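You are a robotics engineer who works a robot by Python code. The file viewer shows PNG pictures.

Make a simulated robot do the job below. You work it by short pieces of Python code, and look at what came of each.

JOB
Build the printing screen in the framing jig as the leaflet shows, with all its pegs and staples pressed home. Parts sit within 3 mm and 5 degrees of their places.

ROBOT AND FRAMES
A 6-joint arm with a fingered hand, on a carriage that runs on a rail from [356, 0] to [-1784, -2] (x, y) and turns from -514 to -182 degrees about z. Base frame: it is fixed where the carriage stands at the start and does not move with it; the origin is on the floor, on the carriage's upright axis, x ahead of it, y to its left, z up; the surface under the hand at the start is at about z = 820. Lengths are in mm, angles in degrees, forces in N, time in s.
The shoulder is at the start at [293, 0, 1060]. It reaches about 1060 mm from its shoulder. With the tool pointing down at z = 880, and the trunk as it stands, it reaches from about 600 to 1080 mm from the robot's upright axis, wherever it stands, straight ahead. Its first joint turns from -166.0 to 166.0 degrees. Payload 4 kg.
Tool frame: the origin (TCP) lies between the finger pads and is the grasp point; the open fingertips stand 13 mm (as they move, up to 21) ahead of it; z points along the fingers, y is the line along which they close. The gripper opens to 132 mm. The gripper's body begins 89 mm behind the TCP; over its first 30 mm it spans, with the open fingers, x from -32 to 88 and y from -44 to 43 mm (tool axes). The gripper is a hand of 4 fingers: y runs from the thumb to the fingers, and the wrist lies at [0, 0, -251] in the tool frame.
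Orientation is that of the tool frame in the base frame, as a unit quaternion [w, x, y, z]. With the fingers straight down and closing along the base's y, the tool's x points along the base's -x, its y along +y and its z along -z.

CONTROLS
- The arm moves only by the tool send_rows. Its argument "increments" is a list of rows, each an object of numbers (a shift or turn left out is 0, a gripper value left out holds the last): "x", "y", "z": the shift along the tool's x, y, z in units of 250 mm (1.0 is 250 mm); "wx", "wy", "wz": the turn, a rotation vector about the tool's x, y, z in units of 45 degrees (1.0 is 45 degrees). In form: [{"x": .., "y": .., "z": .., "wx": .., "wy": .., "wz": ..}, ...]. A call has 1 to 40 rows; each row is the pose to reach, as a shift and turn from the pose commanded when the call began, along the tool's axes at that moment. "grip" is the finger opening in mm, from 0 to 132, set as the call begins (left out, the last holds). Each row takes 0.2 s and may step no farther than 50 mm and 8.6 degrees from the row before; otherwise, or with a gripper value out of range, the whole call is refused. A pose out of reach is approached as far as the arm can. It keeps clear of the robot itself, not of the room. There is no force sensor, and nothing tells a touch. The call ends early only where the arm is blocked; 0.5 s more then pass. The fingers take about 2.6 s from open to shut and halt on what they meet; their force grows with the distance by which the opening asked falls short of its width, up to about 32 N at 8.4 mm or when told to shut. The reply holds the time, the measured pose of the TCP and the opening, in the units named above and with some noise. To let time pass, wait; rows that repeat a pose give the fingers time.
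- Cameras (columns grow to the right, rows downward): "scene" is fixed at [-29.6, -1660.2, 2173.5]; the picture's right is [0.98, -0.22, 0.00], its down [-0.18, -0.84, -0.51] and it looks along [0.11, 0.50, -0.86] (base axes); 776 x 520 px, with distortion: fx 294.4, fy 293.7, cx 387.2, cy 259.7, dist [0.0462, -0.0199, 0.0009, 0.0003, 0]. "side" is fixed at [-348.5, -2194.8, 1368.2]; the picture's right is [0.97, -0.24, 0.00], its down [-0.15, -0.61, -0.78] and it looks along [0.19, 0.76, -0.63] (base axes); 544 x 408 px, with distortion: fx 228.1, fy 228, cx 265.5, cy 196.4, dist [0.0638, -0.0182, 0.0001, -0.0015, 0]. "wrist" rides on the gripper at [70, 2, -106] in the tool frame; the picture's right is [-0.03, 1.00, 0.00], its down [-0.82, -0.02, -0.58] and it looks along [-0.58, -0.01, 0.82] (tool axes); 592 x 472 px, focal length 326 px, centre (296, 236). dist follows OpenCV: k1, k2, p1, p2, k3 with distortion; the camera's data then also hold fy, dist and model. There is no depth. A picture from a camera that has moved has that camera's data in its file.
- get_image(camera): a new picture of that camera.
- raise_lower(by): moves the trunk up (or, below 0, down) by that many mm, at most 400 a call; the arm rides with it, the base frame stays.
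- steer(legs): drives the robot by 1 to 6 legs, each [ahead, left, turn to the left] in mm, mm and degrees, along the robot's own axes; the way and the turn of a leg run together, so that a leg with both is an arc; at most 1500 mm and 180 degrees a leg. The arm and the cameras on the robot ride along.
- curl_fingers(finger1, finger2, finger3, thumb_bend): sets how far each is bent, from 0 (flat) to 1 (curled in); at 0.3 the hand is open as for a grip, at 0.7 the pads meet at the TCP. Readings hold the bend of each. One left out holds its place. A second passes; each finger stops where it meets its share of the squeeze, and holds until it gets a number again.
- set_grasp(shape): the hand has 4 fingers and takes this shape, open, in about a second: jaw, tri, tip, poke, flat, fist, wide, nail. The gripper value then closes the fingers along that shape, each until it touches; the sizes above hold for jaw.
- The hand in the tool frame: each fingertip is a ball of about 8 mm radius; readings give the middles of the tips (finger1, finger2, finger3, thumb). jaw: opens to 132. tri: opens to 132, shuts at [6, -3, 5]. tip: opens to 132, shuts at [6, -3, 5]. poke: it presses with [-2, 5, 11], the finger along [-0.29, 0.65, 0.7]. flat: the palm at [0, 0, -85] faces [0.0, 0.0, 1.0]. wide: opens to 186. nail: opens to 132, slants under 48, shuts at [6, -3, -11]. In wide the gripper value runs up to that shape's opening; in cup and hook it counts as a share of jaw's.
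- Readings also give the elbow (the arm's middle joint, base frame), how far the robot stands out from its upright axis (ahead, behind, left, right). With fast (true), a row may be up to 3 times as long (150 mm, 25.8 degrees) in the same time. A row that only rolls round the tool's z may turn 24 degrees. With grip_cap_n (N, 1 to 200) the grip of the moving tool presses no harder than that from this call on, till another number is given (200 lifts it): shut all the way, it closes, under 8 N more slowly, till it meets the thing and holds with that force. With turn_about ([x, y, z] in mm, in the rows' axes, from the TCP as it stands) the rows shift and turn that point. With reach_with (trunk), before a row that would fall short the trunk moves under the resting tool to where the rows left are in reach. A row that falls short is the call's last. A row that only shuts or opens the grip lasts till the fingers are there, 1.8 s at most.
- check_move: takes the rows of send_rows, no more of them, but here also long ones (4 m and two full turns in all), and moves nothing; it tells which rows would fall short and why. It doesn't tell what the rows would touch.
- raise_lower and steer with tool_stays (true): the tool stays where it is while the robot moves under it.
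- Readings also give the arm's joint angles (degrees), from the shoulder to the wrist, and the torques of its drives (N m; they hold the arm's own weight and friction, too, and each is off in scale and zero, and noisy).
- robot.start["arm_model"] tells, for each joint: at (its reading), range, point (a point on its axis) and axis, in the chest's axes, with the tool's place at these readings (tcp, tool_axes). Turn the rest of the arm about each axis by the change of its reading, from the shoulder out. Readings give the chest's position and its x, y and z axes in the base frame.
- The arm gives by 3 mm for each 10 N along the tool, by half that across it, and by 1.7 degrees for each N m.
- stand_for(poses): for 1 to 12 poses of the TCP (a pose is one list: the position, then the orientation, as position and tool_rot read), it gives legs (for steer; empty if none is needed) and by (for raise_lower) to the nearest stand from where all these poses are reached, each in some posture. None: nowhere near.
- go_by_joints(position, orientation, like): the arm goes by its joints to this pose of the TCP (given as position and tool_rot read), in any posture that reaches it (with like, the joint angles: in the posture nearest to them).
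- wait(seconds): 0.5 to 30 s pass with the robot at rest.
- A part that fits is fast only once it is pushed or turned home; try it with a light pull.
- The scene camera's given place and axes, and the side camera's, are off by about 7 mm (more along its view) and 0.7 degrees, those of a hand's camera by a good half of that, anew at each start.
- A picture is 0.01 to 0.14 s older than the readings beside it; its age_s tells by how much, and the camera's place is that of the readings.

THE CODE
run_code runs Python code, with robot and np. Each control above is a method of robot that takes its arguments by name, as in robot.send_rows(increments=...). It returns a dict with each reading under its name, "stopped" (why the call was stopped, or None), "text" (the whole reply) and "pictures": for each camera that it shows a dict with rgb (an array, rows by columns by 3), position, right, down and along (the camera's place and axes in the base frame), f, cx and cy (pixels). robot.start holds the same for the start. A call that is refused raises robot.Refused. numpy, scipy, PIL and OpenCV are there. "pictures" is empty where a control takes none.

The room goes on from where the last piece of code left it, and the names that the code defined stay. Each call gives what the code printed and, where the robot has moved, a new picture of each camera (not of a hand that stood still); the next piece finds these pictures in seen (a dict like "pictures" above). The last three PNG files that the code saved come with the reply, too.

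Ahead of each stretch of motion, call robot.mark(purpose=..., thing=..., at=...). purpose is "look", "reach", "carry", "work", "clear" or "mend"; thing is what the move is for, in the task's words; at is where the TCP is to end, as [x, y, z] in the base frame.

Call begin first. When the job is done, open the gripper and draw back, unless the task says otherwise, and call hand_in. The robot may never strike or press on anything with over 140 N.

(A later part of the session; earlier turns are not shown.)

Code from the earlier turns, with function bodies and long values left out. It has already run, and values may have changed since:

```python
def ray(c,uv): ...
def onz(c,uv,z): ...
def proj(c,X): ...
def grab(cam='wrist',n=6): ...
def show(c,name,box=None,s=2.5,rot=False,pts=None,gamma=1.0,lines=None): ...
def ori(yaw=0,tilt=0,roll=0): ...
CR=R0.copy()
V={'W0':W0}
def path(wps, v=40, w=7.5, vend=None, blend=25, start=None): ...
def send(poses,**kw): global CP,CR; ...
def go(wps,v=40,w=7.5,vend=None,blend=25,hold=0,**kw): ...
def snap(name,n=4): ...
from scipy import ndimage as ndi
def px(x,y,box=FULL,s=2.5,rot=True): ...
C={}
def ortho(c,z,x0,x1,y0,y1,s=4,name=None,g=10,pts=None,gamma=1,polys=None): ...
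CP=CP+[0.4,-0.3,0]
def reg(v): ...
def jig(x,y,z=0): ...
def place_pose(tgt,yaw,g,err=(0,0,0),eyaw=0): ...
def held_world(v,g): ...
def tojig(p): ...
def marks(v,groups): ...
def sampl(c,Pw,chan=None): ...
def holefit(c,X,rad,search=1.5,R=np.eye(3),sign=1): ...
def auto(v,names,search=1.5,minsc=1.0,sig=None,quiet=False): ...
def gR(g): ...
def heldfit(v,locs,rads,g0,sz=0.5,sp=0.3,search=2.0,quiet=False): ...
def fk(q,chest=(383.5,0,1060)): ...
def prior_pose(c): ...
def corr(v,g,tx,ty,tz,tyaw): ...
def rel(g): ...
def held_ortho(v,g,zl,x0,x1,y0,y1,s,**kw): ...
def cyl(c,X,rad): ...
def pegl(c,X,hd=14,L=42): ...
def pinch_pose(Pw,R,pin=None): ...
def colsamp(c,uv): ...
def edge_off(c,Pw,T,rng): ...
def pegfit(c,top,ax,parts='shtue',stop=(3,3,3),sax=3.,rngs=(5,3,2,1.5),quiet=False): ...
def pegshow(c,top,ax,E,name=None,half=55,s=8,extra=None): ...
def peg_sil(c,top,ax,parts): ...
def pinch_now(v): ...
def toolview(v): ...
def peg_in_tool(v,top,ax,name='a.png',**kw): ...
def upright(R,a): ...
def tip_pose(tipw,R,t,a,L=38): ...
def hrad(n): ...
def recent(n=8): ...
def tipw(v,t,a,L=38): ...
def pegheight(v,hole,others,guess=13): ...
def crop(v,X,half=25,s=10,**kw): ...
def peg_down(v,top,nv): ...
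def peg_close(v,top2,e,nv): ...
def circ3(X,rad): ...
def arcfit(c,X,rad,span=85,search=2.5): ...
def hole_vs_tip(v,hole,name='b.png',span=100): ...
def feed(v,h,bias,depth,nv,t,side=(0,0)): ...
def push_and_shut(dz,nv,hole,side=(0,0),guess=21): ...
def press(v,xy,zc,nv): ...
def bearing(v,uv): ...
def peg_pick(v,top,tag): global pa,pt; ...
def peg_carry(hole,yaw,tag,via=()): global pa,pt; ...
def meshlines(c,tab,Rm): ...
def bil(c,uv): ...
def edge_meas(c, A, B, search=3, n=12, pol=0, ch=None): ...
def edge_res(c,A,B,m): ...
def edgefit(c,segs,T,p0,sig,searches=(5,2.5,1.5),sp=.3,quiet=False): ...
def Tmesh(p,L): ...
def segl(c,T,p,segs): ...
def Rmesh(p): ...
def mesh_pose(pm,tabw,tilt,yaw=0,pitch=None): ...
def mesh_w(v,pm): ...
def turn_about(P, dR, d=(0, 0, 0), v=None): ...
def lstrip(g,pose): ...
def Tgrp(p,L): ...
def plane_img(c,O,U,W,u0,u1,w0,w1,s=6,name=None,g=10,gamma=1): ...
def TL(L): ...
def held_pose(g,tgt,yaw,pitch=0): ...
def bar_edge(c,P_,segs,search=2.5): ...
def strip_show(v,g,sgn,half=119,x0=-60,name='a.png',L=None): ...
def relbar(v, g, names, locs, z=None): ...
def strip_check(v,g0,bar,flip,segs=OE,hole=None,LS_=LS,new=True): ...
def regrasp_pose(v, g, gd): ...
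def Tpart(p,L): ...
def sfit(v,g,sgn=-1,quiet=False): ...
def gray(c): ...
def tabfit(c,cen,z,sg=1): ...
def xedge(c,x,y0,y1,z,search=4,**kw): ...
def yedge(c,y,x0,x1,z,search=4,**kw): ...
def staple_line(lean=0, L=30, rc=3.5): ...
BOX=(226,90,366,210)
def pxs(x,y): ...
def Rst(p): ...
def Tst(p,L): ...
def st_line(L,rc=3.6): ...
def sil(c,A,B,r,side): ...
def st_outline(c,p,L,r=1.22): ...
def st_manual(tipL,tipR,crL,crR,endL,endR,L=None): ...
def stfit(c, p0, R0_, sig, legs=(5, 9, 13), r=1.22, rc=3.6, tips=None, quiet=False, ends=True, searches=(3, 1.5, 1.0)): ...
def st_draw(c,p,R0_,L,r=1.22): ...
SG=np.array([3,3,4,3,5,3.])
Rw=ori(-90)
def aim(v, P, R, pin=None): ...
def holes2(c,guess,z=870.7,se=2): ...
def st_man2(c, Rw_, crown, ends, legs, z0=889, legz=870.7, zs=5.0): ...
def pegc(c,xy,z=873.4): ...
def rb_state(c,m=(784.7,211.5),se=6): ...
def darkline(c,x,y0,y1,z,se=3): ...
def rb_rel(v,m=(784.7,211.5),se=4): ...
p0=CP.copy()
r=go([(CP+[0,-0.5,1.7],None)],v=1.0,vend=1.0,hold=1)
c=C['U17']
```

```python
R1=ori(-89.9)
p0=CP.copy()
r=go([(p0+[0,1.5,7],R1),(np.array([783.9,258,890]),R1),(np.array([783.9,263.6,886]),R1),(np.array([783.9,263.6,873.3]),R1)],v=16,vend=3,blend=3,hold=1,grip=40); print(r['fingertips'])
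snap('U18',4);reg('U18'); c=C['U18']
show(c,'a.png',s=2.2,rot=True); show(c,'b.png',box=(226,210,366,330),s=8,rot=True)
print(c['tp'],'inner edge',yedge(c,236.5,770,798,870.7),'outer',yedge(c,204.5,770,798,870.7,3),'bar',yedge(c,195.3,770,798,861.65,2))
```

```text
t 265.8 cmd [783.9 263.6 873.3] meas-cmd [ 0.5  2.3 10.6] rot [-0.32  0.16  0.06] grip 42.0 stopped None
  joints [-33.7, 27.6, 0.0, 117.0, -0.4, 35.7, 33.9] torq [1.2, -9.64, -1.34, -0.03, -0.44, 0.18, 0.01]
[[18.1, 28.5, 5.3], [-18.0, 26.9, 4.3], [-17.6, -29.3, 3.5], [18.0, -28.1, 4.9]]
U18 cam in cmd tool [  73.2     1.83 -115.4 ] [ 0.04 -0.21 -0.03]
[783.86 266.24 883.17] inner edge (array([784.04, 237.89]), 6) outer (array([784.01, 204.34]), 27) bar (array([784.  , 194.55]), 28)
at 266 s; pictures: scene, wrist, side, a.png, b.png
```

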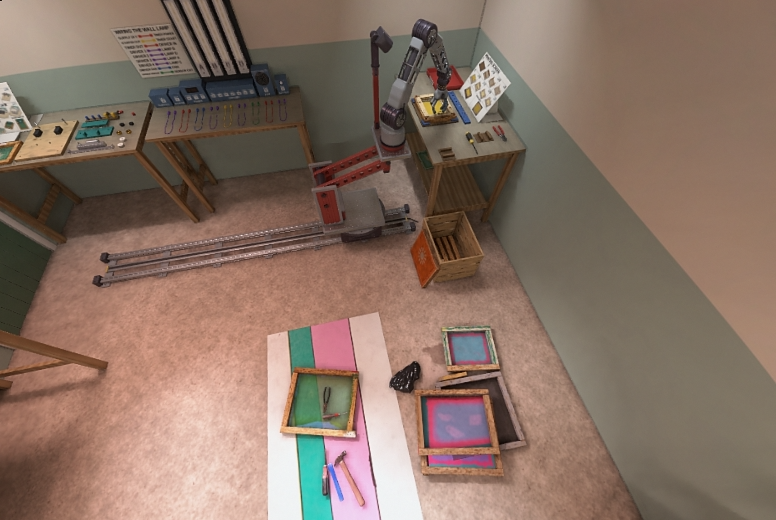

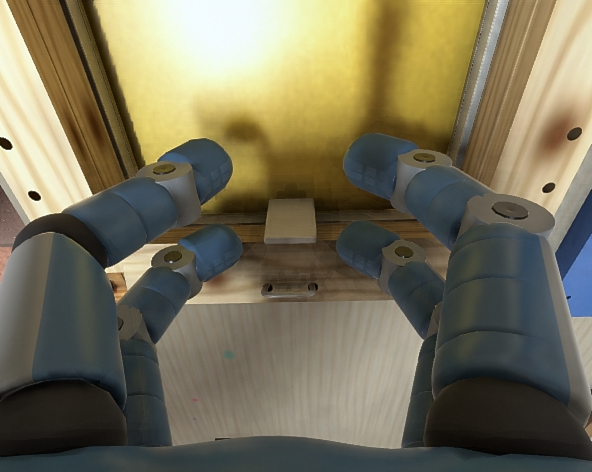

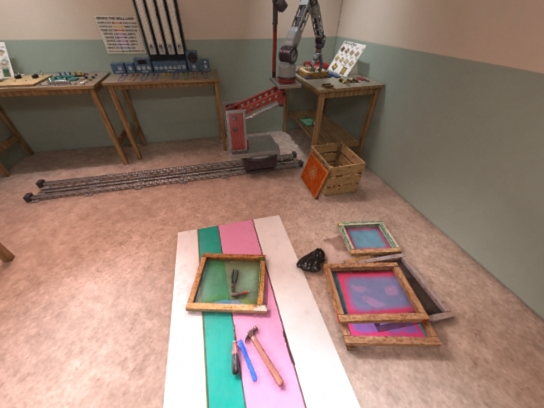

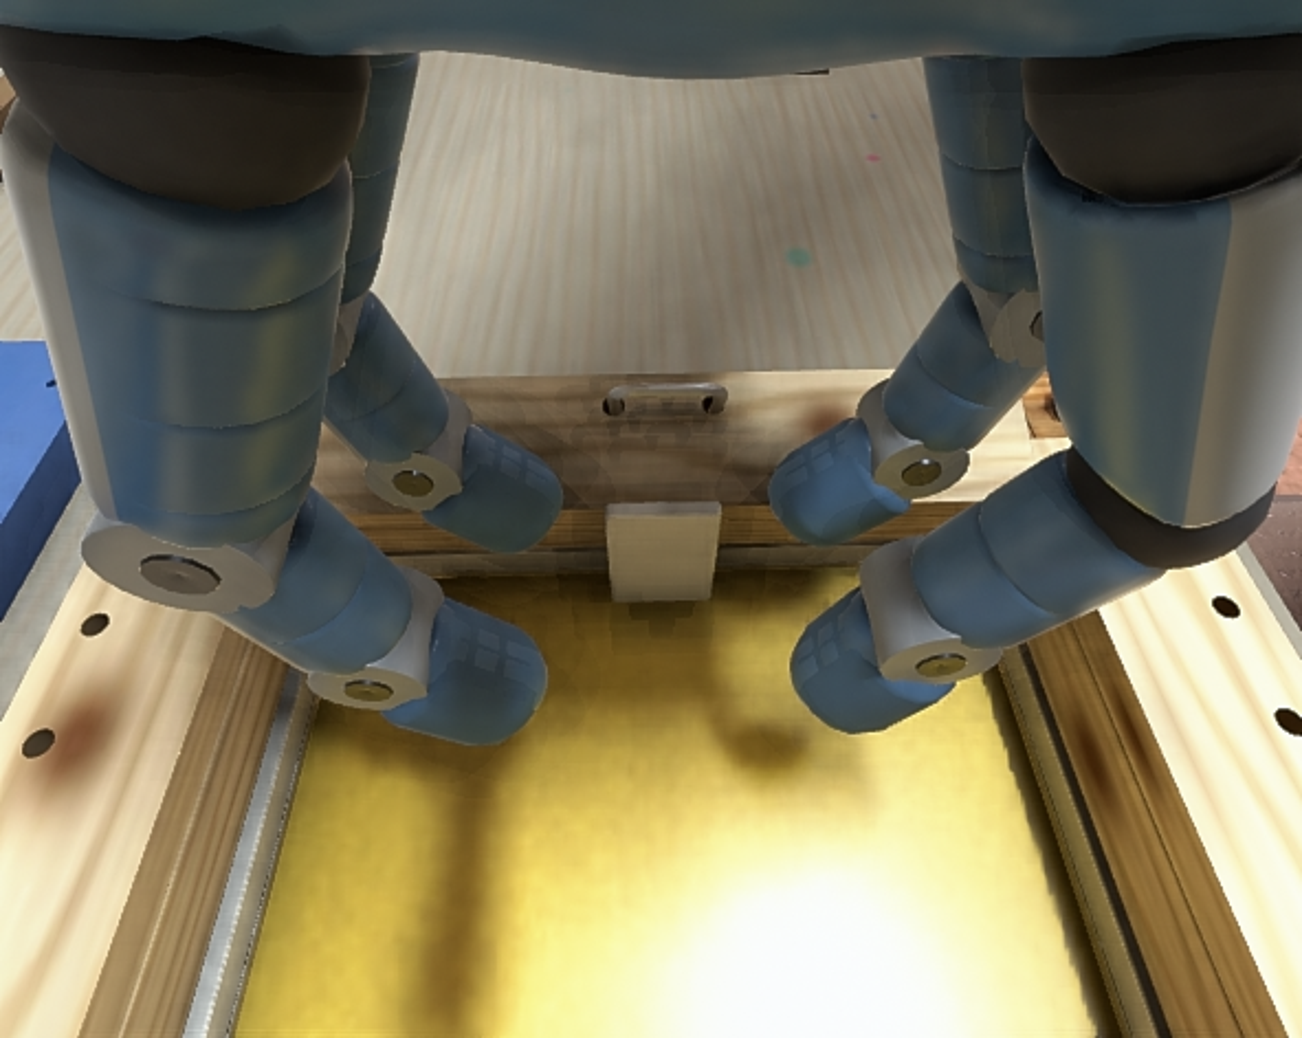

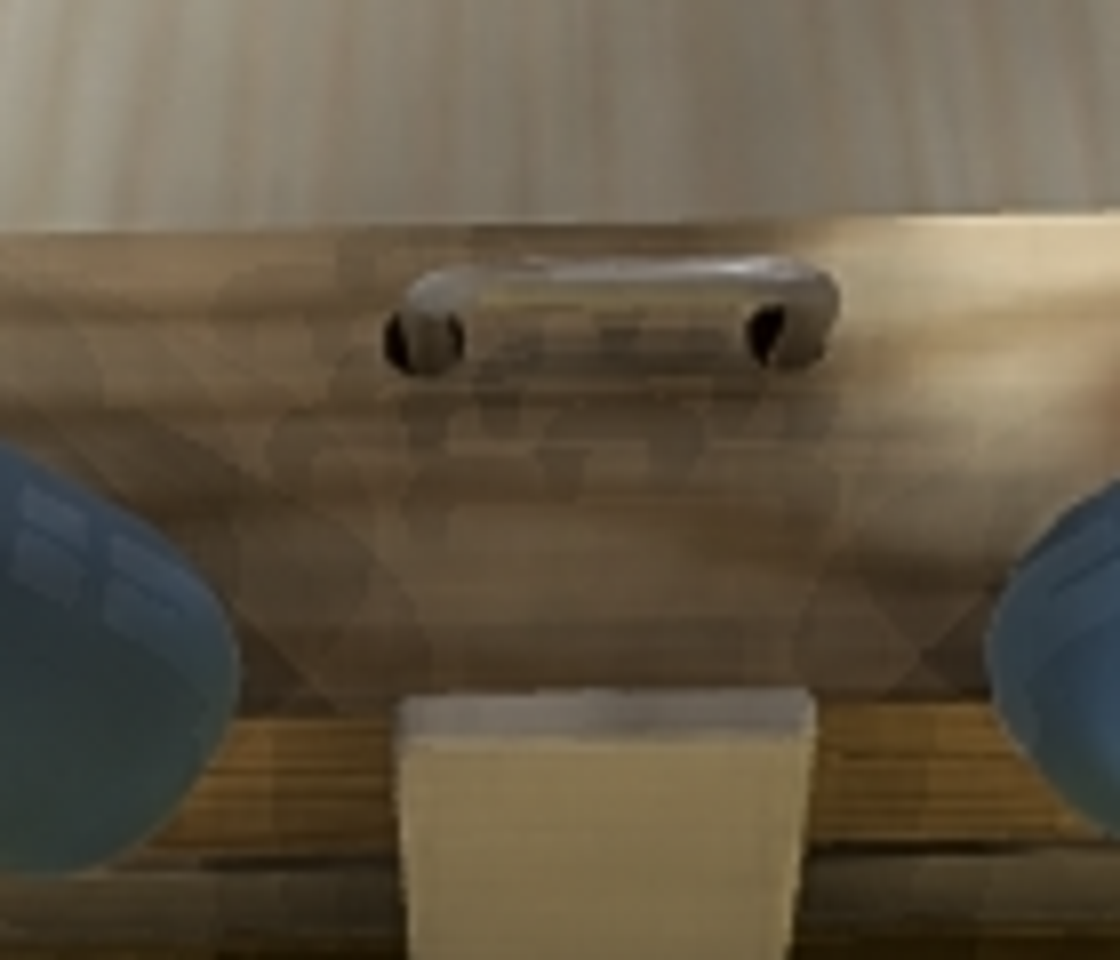

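```python
r=go([(CP+[0,1.0,18],None)],v=6,vend=4,hold=1); print(r['fingertips'])
snap('U19',4);reg('U19'); c=C['U19']
show(c,'a.png',s=2.2,rot=True); show(c,'b.png',box=(226,200,366,320),s=8,rot=True)
ortho(c,870.7,700,870,185,275,s=7,name='c.png')
```

```text
t 266.9 cmd [783.9 264.6 891.3] meas-cmd [-0.9  1.2  0.6] rot [ 0.08  0.08 -0.02] grip 40.6 stopped None
  joints [-33.6, 26.3, 0.0, 117.4, 0.2, 36.3, 33.4] torq [0.06, -19.9, -1.31, -6.81, -0.06, -0.09, -0.05]
[[18.1, 28.5, 5.3], [-17.8, 27.6, 4.7], [-18.2, -27.1, 5.7], [18.0, -28.1, 4.9]]
U19 cam in cmd tool [  71.     -0.18 -106.9 ] [ 0.11  0.11 -0.01]
at 267 s; pictures: scene, wrist, side, a.png, b.png, c.png
```

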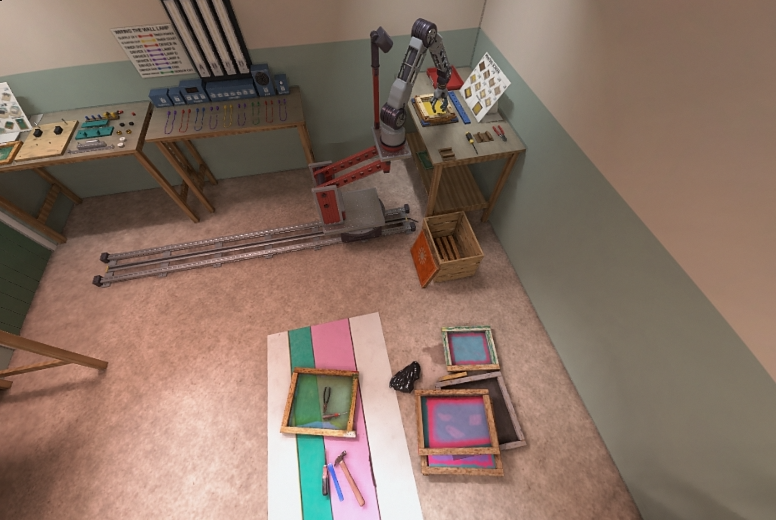

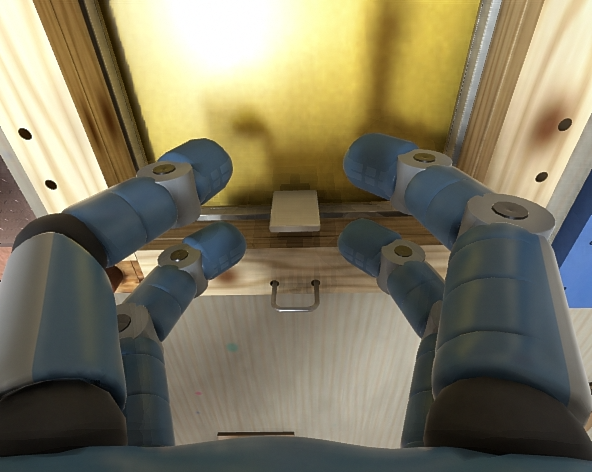

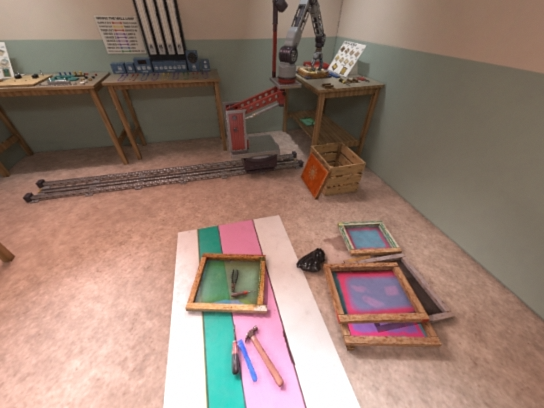

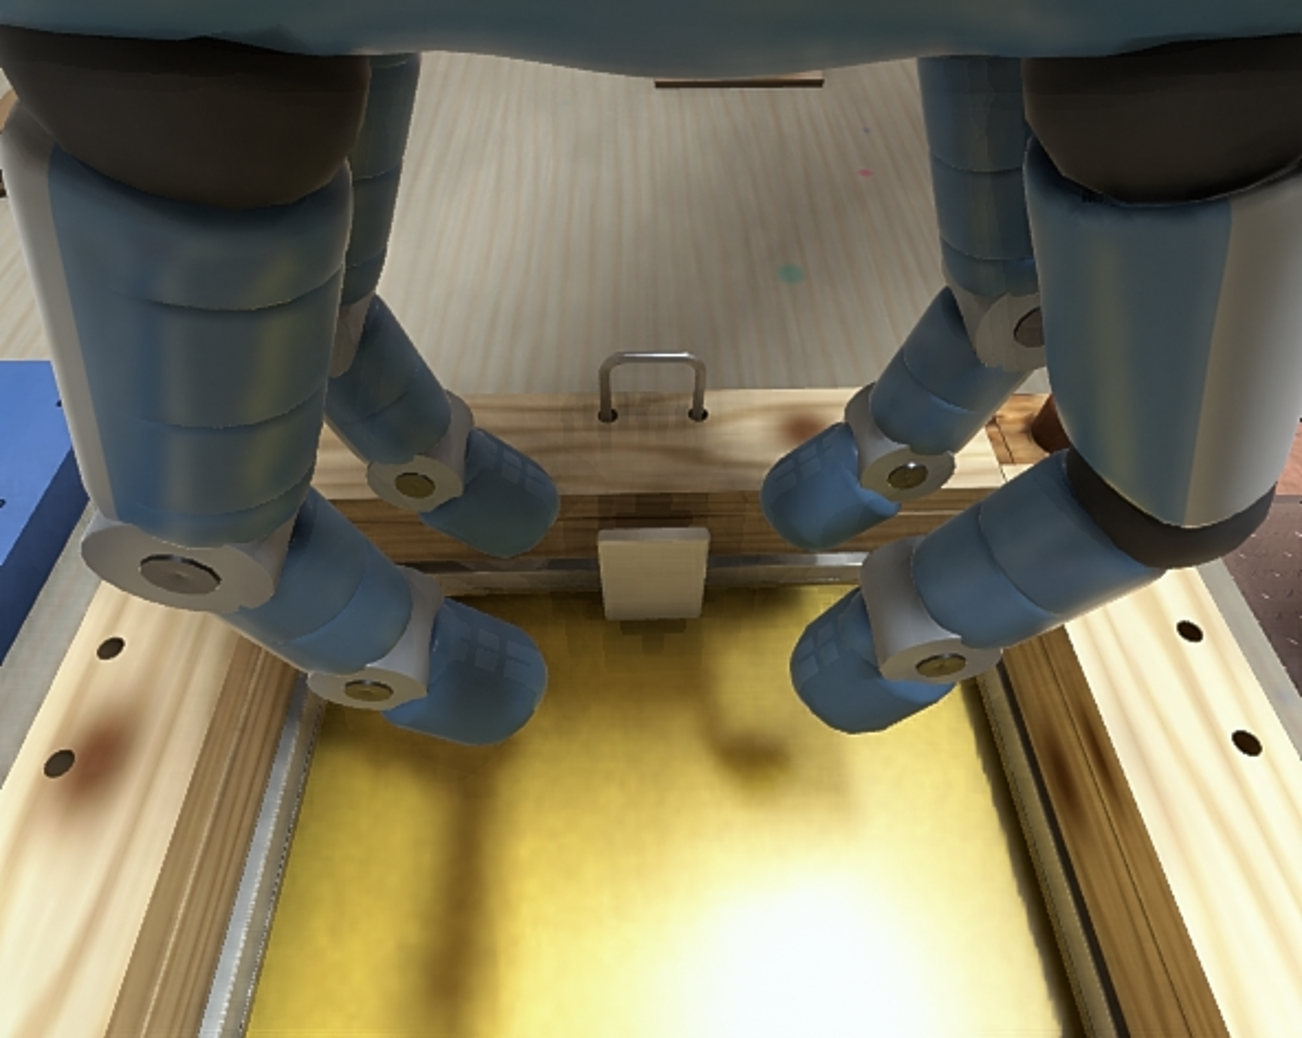

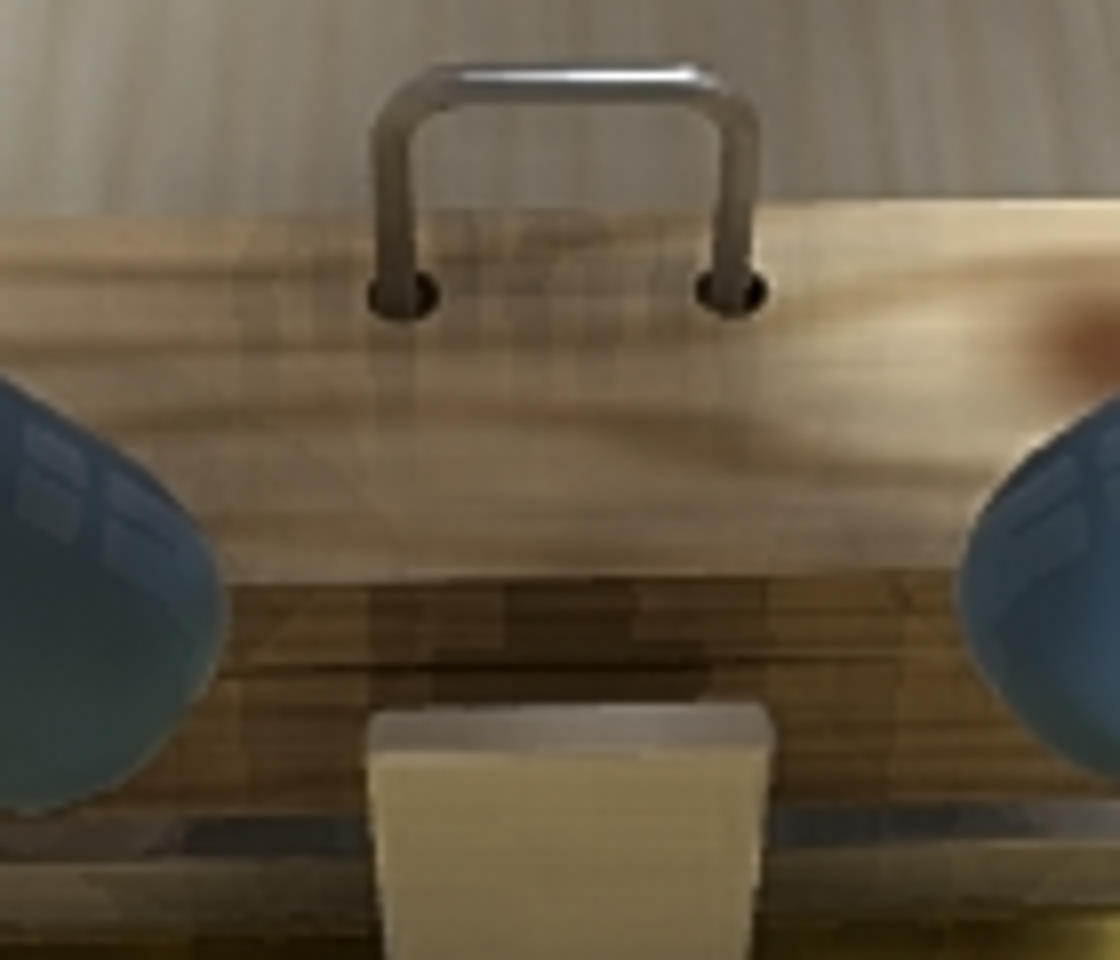

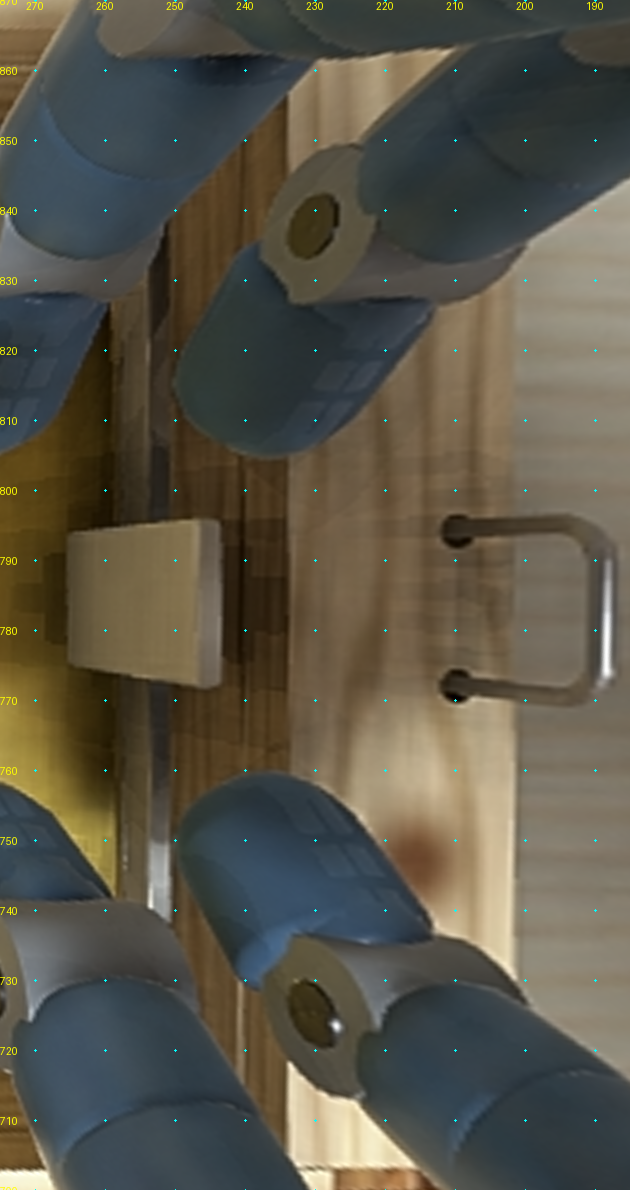

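```python
BOX0=BOX; BOX=(226,200,366,320)
p19=st_man2(c,Rw,[(470,86),(670,82)],[(371,150),(758,140)],[(398,280),(733,275)],z0=889)
H19=np.array([onz(c,pxs(*q),870.7) for q in [(403,296),(732,291)]]); print(H19)
p19=stfit(c,p19,Rw,SG,legs=(4.5,8,11,14),searches=(1.2,1))
show(c,'a.png',box=BOX,s=8,rot=True,lines=st_draw(c,p19,Rw,18))
BOX=BOX0
print('inner',yedge(c,233.7,765,800,870.7),'outer',yedge(c,201.7,740,765,870.7))
for n,g_ in [('FB strip',[(890.5,270),(890.5,292)]),('NB strip',[(679,270),(679,292)])]: holes2(c,np.array(g_),se=3)
```

```text
man [783.32 210.06 889.54   0.1    2.56   0.48] [ 0.1 -0.1 -0.7  0.8  0.7 -0.9  0.1  0.1  0.9]
[[794.09 209.64 870.7 ]
 [771.94 209.68 870.7 ]]
stfit [783.04 209.84 888.34   1.62   3.45  -1.21] res [ 1.9 -0.3  1.6 -0.5  1.3 -0.8  0.3  0.  -0.1  0.  -0.2  0.1  0.  -0.1 -0.1  0.   0.1  0.1 -0.2  0.1  0.5 -0.3]
inner (array([782.53, 233.74]), 30) outer (array([752.49, 201.52]), 57)
holes [array([890.1 , 269.35]), array([890.  , 291.45])] [5.5 4.8]
holes [array([678.55, 270.55]), array([678.45, 292.7 ])] [5.7 5.8]
at 267 s; pictures: a.png
```

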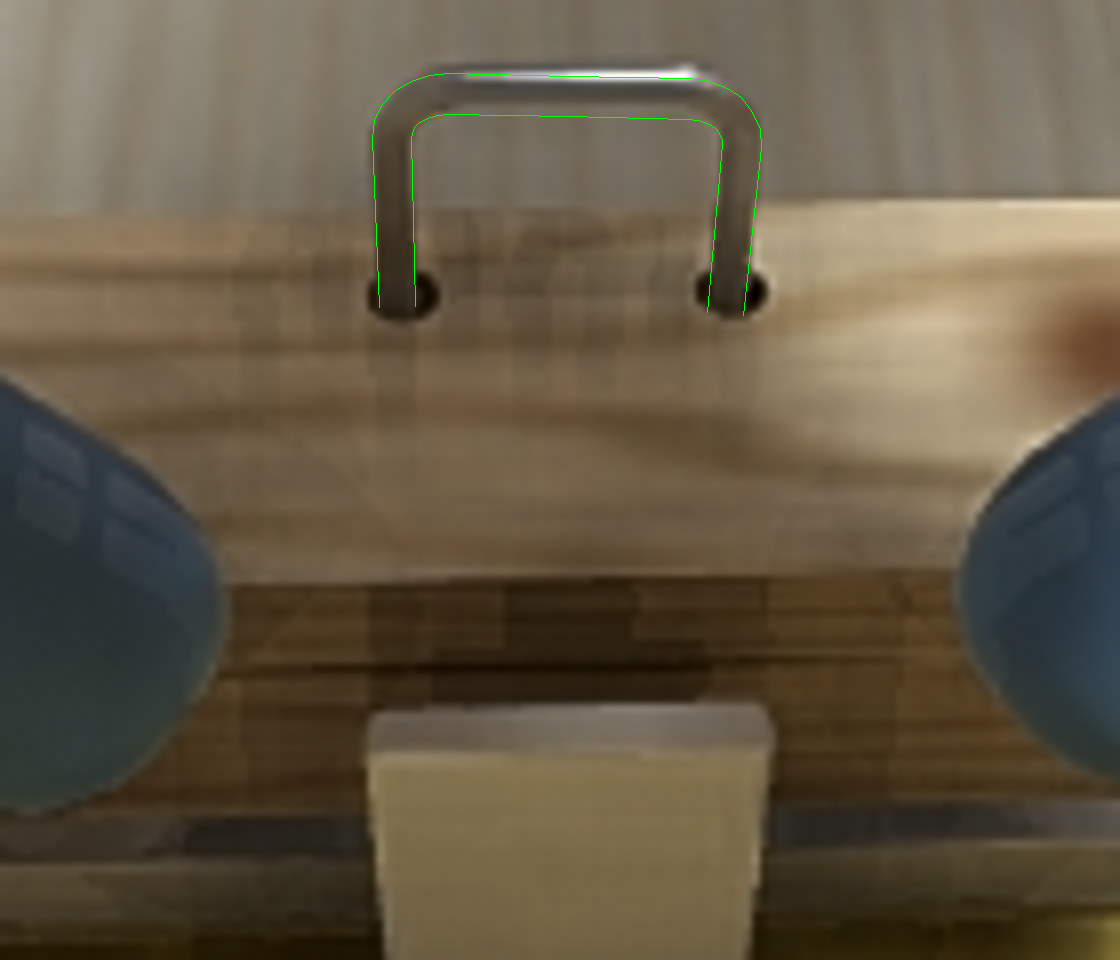

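```python
robot.mark(purpose='work',thing='staple',at=[784,191,893])
PP=np.array([18.2,0.0,4.8])
p1,R1=aim('U19',[783.3,210.5,906.5],ori(-89.9),PP)
ps=path([(CP+[0,-2,21],R1),(p1+[0,0,1],R1),(p1,R1)],v=16,vend=3,blend=5)
k=next(i for i,(p,R) in enumerate(ps) if p[2]>908); print(k,len(ps))
send(ps[:k+1]); r=send(ps[k+1:]+[ps[-1]],grip=0,grip_cap_n=200); print(r['fingertips'])
snap('U20',4);reg('U20'); c=C['U20']
print('pinch',c['tp']+c['tR']@PP); H20=holes2(c,H19); s,b=rb_rel('U20',(783.2,209.8))
show(c,'a.png',box=(206,70,386,230),s=6,rot=True)
```

```text
1 7
t 267.7 cmd [784.06 253.6  912.23] meas-cmd [-0.06 -0.3  -0.03] rot [ 0.16  0.   -0.02] grip 40.8 stopped None
  joints [-32.2, 23.6, 0.0, 117.8, 0.3, 38.6, 31.9] torq [-0.14, -19.3, -0.95, -7.24, -0.22, 0.06, 0.06]
t 269.4 cmd [785.16 191.13 910.77] meas-cmd [-1.56  1.37 -0.67] rot [ 0.08  0.08 -0.02] grip 0.3 stopped None
  joints [-25.6, 20.9, 0.0, 122.8, 0.2, 36.3, 25.3] torq [-0.24, -17.65, -0.86, -6.7, -0.21, 0.01, 0.06]
[[17.9, 8.6, 5.5], [-17.8, 7.5, 5.9], [-18.1, -5.8, 5.7], [17.7, -7.2, 5.9]]
U20 cam in cmd tool [  72.77    1.47 -106.63] [ 0.15  0.12 -0.06]
pinch [783.71 211.14 905.84]
holes [array([794.49, 210.74]), array([772.49, 210.68])] [2.2 2.1]
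U20 strip [783.49 210.65] yaw 0.12 len 158.9 bar [783.78 211.49] [(np.float64(694.35), np.float64(-26.5)), (np.float64(873.2), np.float64(-6.7))] bar-strip [0.29 0.84]
at 269 s; pictures: scene, wrist, side, a.png
```

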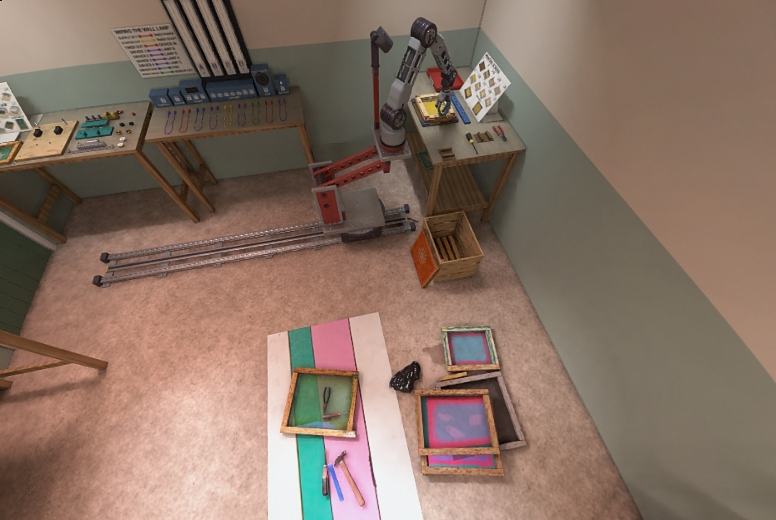

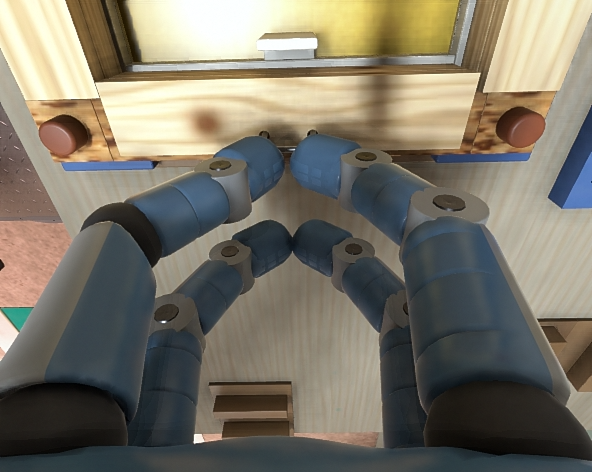

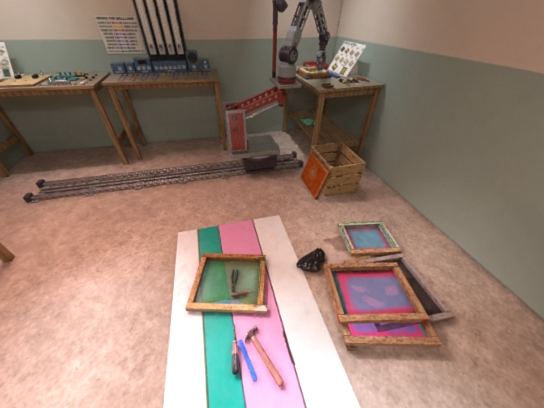

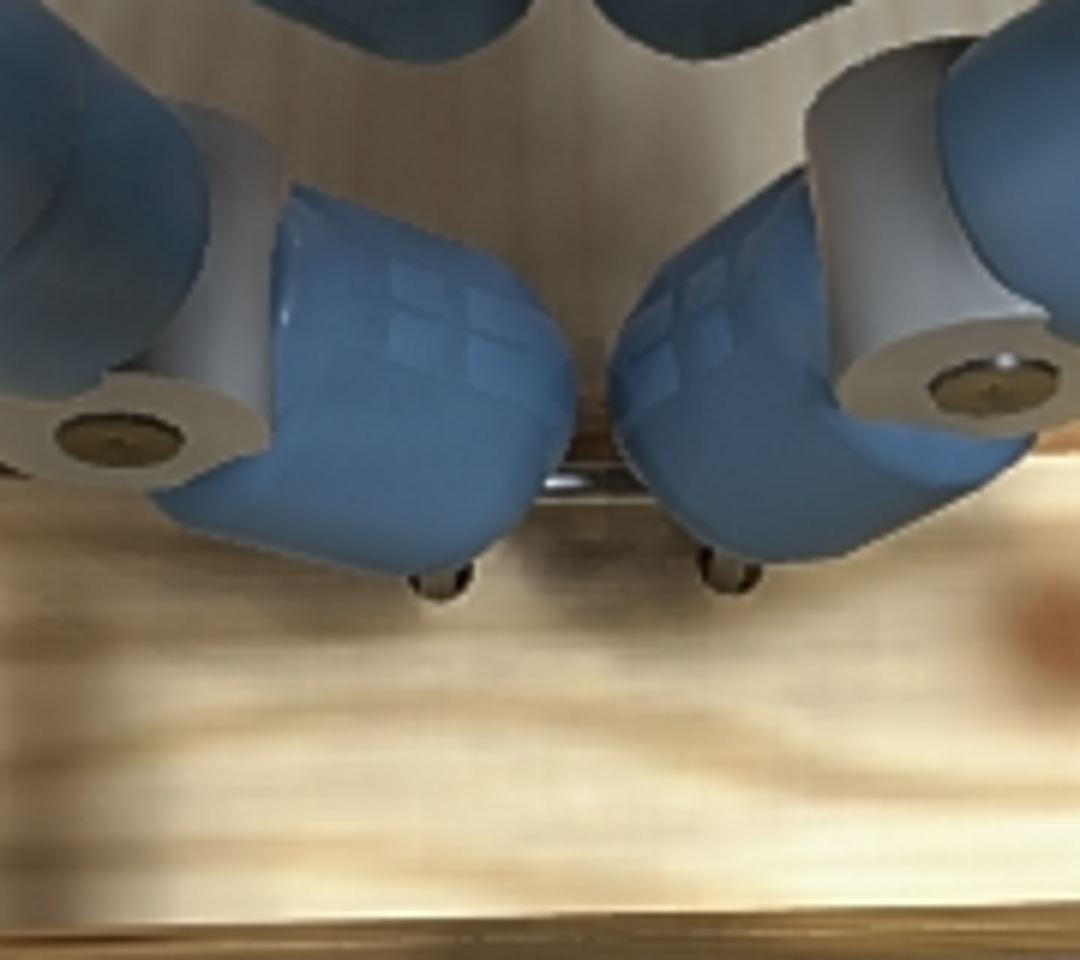

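```python
BX6=(206,70,386,230)
def rel_ray(v,uv,Href):
    # ray in the frame of the strip's holes (so the camera's own error drops out)
    c=C[v]; return c['position']-Href.mean(0),ray(c,uv)[0]
def tri_yz(rays):
    A=np.array([[d[2],-d[1]] for o,d in rays]); b=np.array([d[2]*o[1]-d[1]*o[2] for o,d in rays]); return np.linalg.lstsq(A,b,rcond=None)[0]
print('crown y,z over strip holes',tri_yz([rel_ray('U19',px(570,84,(226,200,366,320),8),H19),rel_ray('U20',px(590,482,BX6,6),H20)]))
print('pinch rel',c['tp']+c['tR']@PP-H20.mean(0))
```

```text
crown y,z over strip holes [ 0.47 18.91]
pinch rel [ 0.22  0.43 35.14]
at 269 s; pictures: none, as the robot has not moved
```

```python
def pinfo(v,r=None):
    c=C[v]; r=V[v]['r']; ft=np.array(r['fingertips'])
    print(v,'tcp over strip %.1f'%(c['tp'][2]-870.7),'dev z %.1f'%(c['tp'][2]-V[v]['CP'][2]),'tips',ft[[0,3]].tolist(),'crown top over strip ~ %.1f'%(c['tp'][2]-870.7-ft[[0,3],2].mean()-8.7))
r=go([(CP+[0,0,-13.5],None)],v=3,vend=2,hold=1)
snap('U21',4);V['U21']['load']=1;reg('U21'); c=C['U21']; pinfo('U21')
show(c,'a.png',box=BX6,s=6,rot=True); rb_rel('U21',(783.2,210.6))
```

```text
t 270.7 cmd [785.16 191.13 897.27] meas-cmd [0.84 2.27 3.73] rot [ 0.49 -0.16 -0.1 ] grip 0.3 stopped None
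  joints [-25.4, 21.9, 0.0, 123.0, 0.7, 34.8, 24.7] torq [-0.07, -12.72, -1.17, -2.97, -0.06, -0.09, 0.03]
U21 cam in cmd tool [  69.17    2.66 -112.03] [-0.03  0.52  0.03]
U21 tcp over strip 31.2 dev z 4.6 tips [[17.7, 5.5, 3.9], [18.0, -3.3, 3.6]] crown top over strip ~ 18.8
U21 strip [784.13 209.61] yaw 0.02 len 159.0 bar [784.45 210.51] [(np.float64(695.0), np.float64(-28.9)), (np.float64(873.9), np.float64(-7.9))] bar-strip [0.32 0.9 ]
at 271 s; pictures: scene, wrist, side, a.png
```

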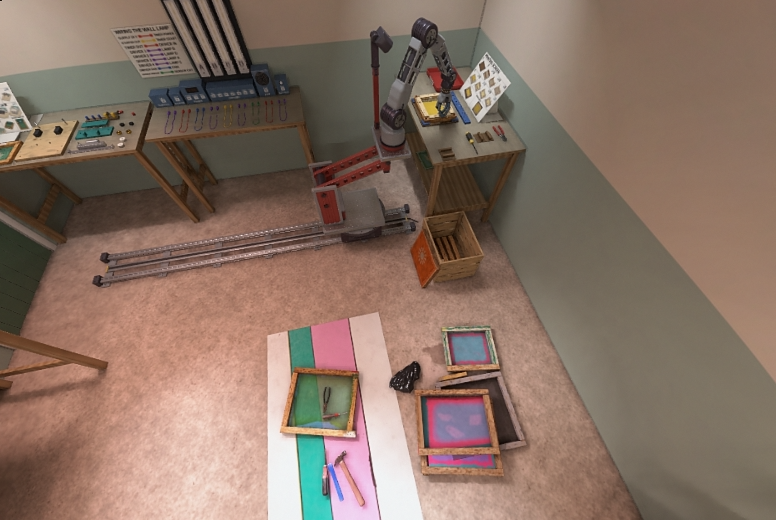

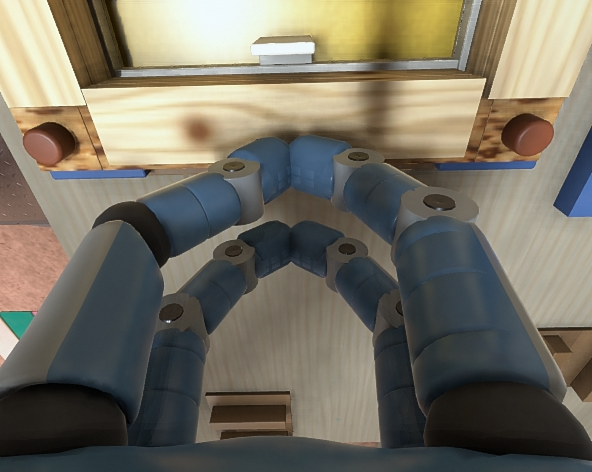

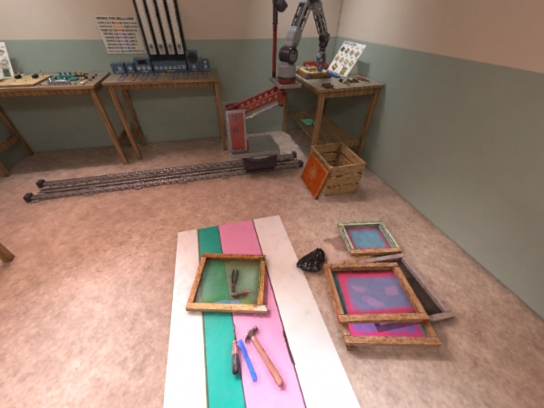

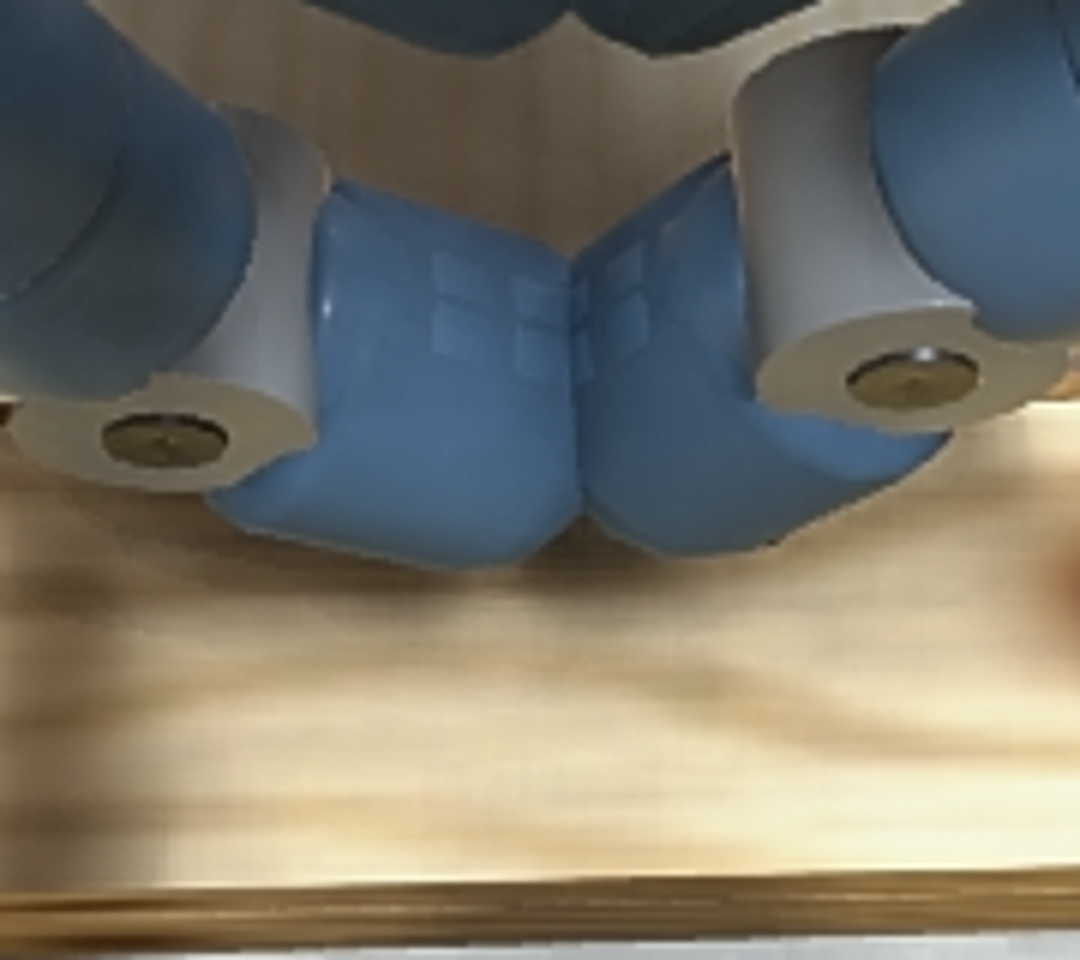

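```python
print(V['U21']['r']['text'])
show(C['U21'],'a.png',(186,60,406,260),5)
c=grab('side',4); print(c['rgb'].shape)
u=proj(c,np.array([783.5,210.5,880])); print(u)
u=np.array(u).ravel()
show(c,'b.png',(u[0]-50,u[1]-50,u[0]+50,u[1]+30),8)
show(C['U21'],'c.png',None,2)
```

```text
clock: 270.7
position: [786.0, 193.4, 901.0]
tool_rot: [-0.002, 0.707, 0.707, 0.004]
gripper_width: 0.3
shape: tip
bend: [0.71, 0.72, 0.71, 0.71]
fingertips: [[17.7, 5.5, 3.9], [-17.6, 5.3, 5.2], [-18.4, -3.9, 4.9], [18.0, -3.3, 3.6]]
joint angles: [-25.4, 21.9, 0.0, 123.0, 0.7, 34.8, 24.7]
joint torques: [-0.07, -12.72, -1.17, -2.97, -0.06, -0.09, 0.03]
elbow: [562.8, 81.6, 1436.8]
joints allow a turn about the tool's z of: [140.0, -190.0]
trunk travel left (down, up): [-375.0, 253.0]
robot x, y, heading: [89.3, -1.8, 0.2]
stands out: [756.0, 2106.0, 286.0, 237.0]
chest position: [383.6, -0.5, 1059.6]
chest axes: [[1.0, -0.0001, 0.0003], [0.0001, 1.0, 0.0001], [-0.0003, -0.0001, 1.0]]
(408, 544, 3)
[316.22  72.11]
at 271 s; pictures: a.png, b.png, c.png
```

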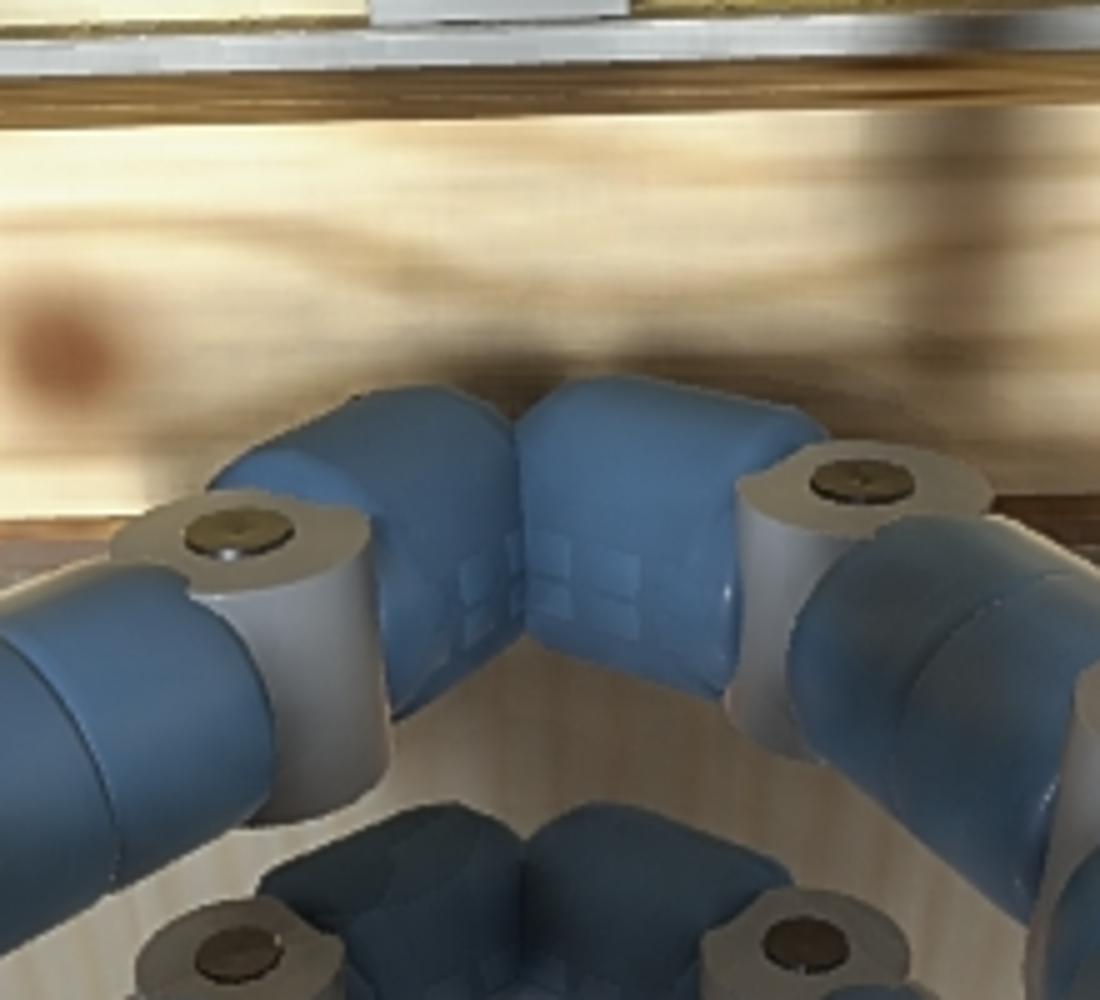

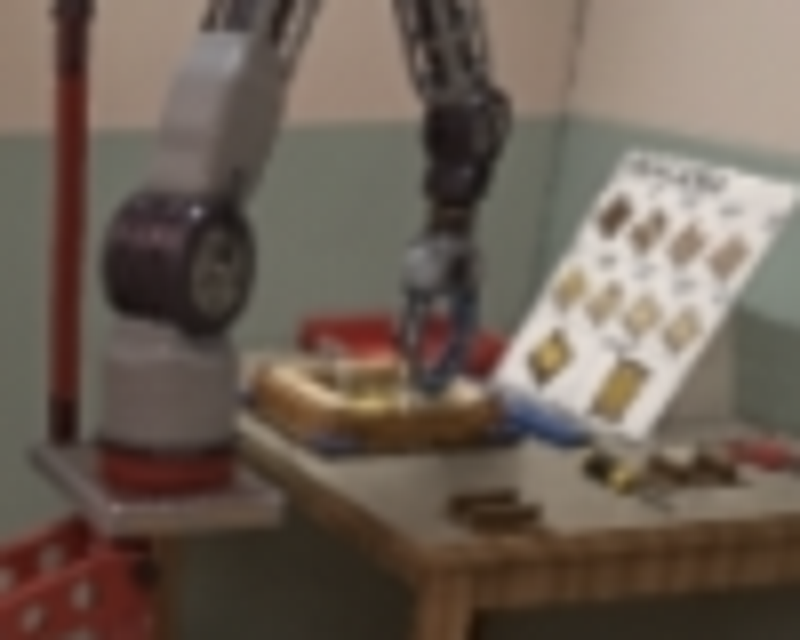

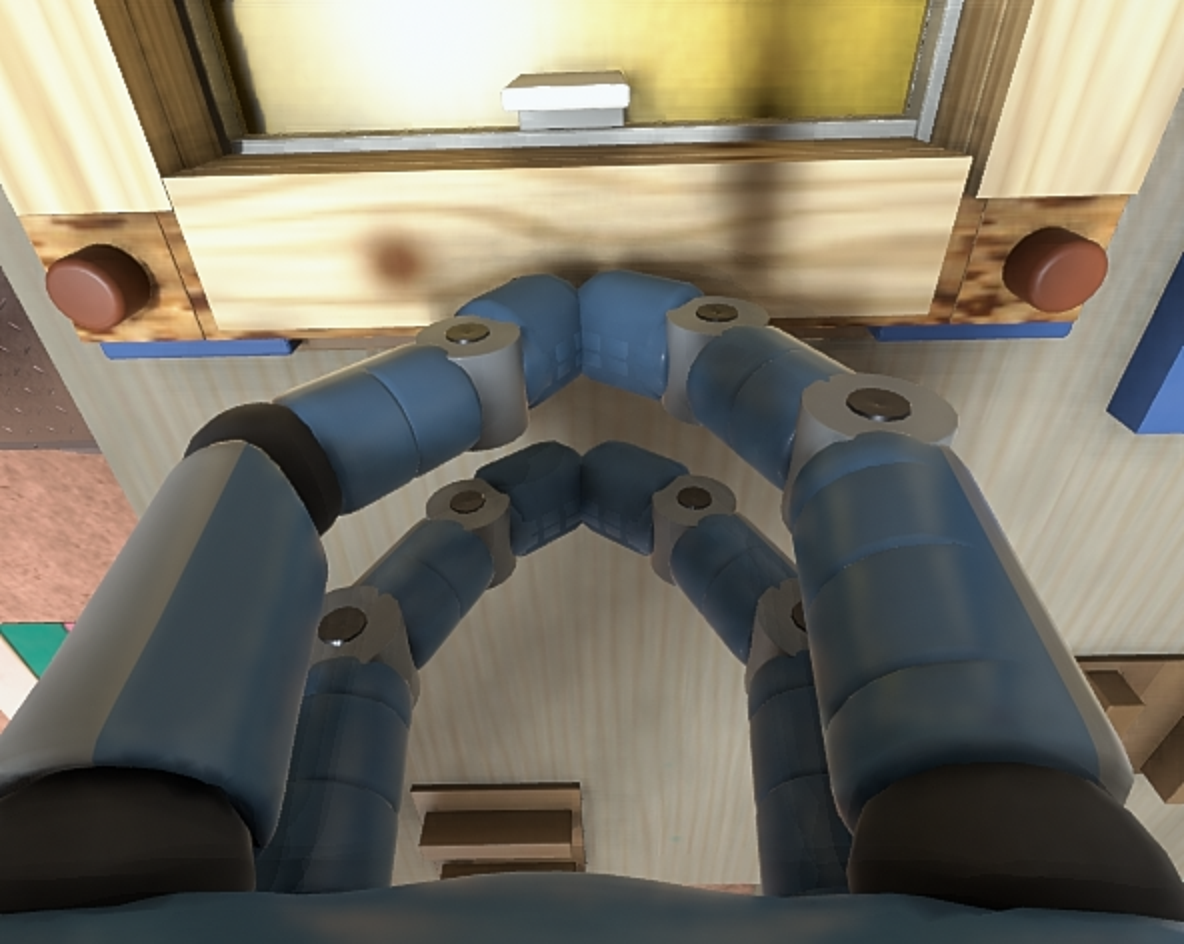

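```python
robot.mark(purpose='work',thing='staple (press it home in the right short strip)',at=[785.2,191.1,890.3])
r=go([(CP+[0,0,-7],CR)],v=2.5,vend=2,hold=1)
snap('U22');reg('U22');pinfo('U22'); print(r['joint_torques'] if 'joint_torques' in r else r.keys())
show(C['U22'],'a.png',None,2)
```

```text
t 271.6 cmd [785.16 191.13 890.27] meas-cmd [-0.26  2.07  7.43] rot [ 0.65 -0.16 -0.1 ] grip 0.3 stopped None
  joints [-25.3, 22.5, 0.0, 123.2, 1.0, 33.9, 24.4] torq [-0.54, -11.7, -1.57, -2.52, -0.01, -0.33, -0.01]
U22 cam in cmd tool [  71.07    2.07 -113.63] [-0.07  0.7  -0.07]
U22 tcp over strip 26.4 dev z 6.8 tips [[17.7, 5.5, 3.9], [18.0, -3.3, 3.6]] crown top over strip ~ 13.9
dict_keys(['stopped', 'text', 'clock', 'position', 'tool_rot', 'gripper_width', 'shape', 'bend', 'fingertips', 'joint angles', 'joint torques', 'elbow', "joints allow a turn about the tool's z of", 'trunk travel left (down, up)', 'robot x, y, heading', 'stands out', 'chest position', 'chest axes', 'pictures'])
at 272 s; pictures: scene, wrist, side, a.png
```

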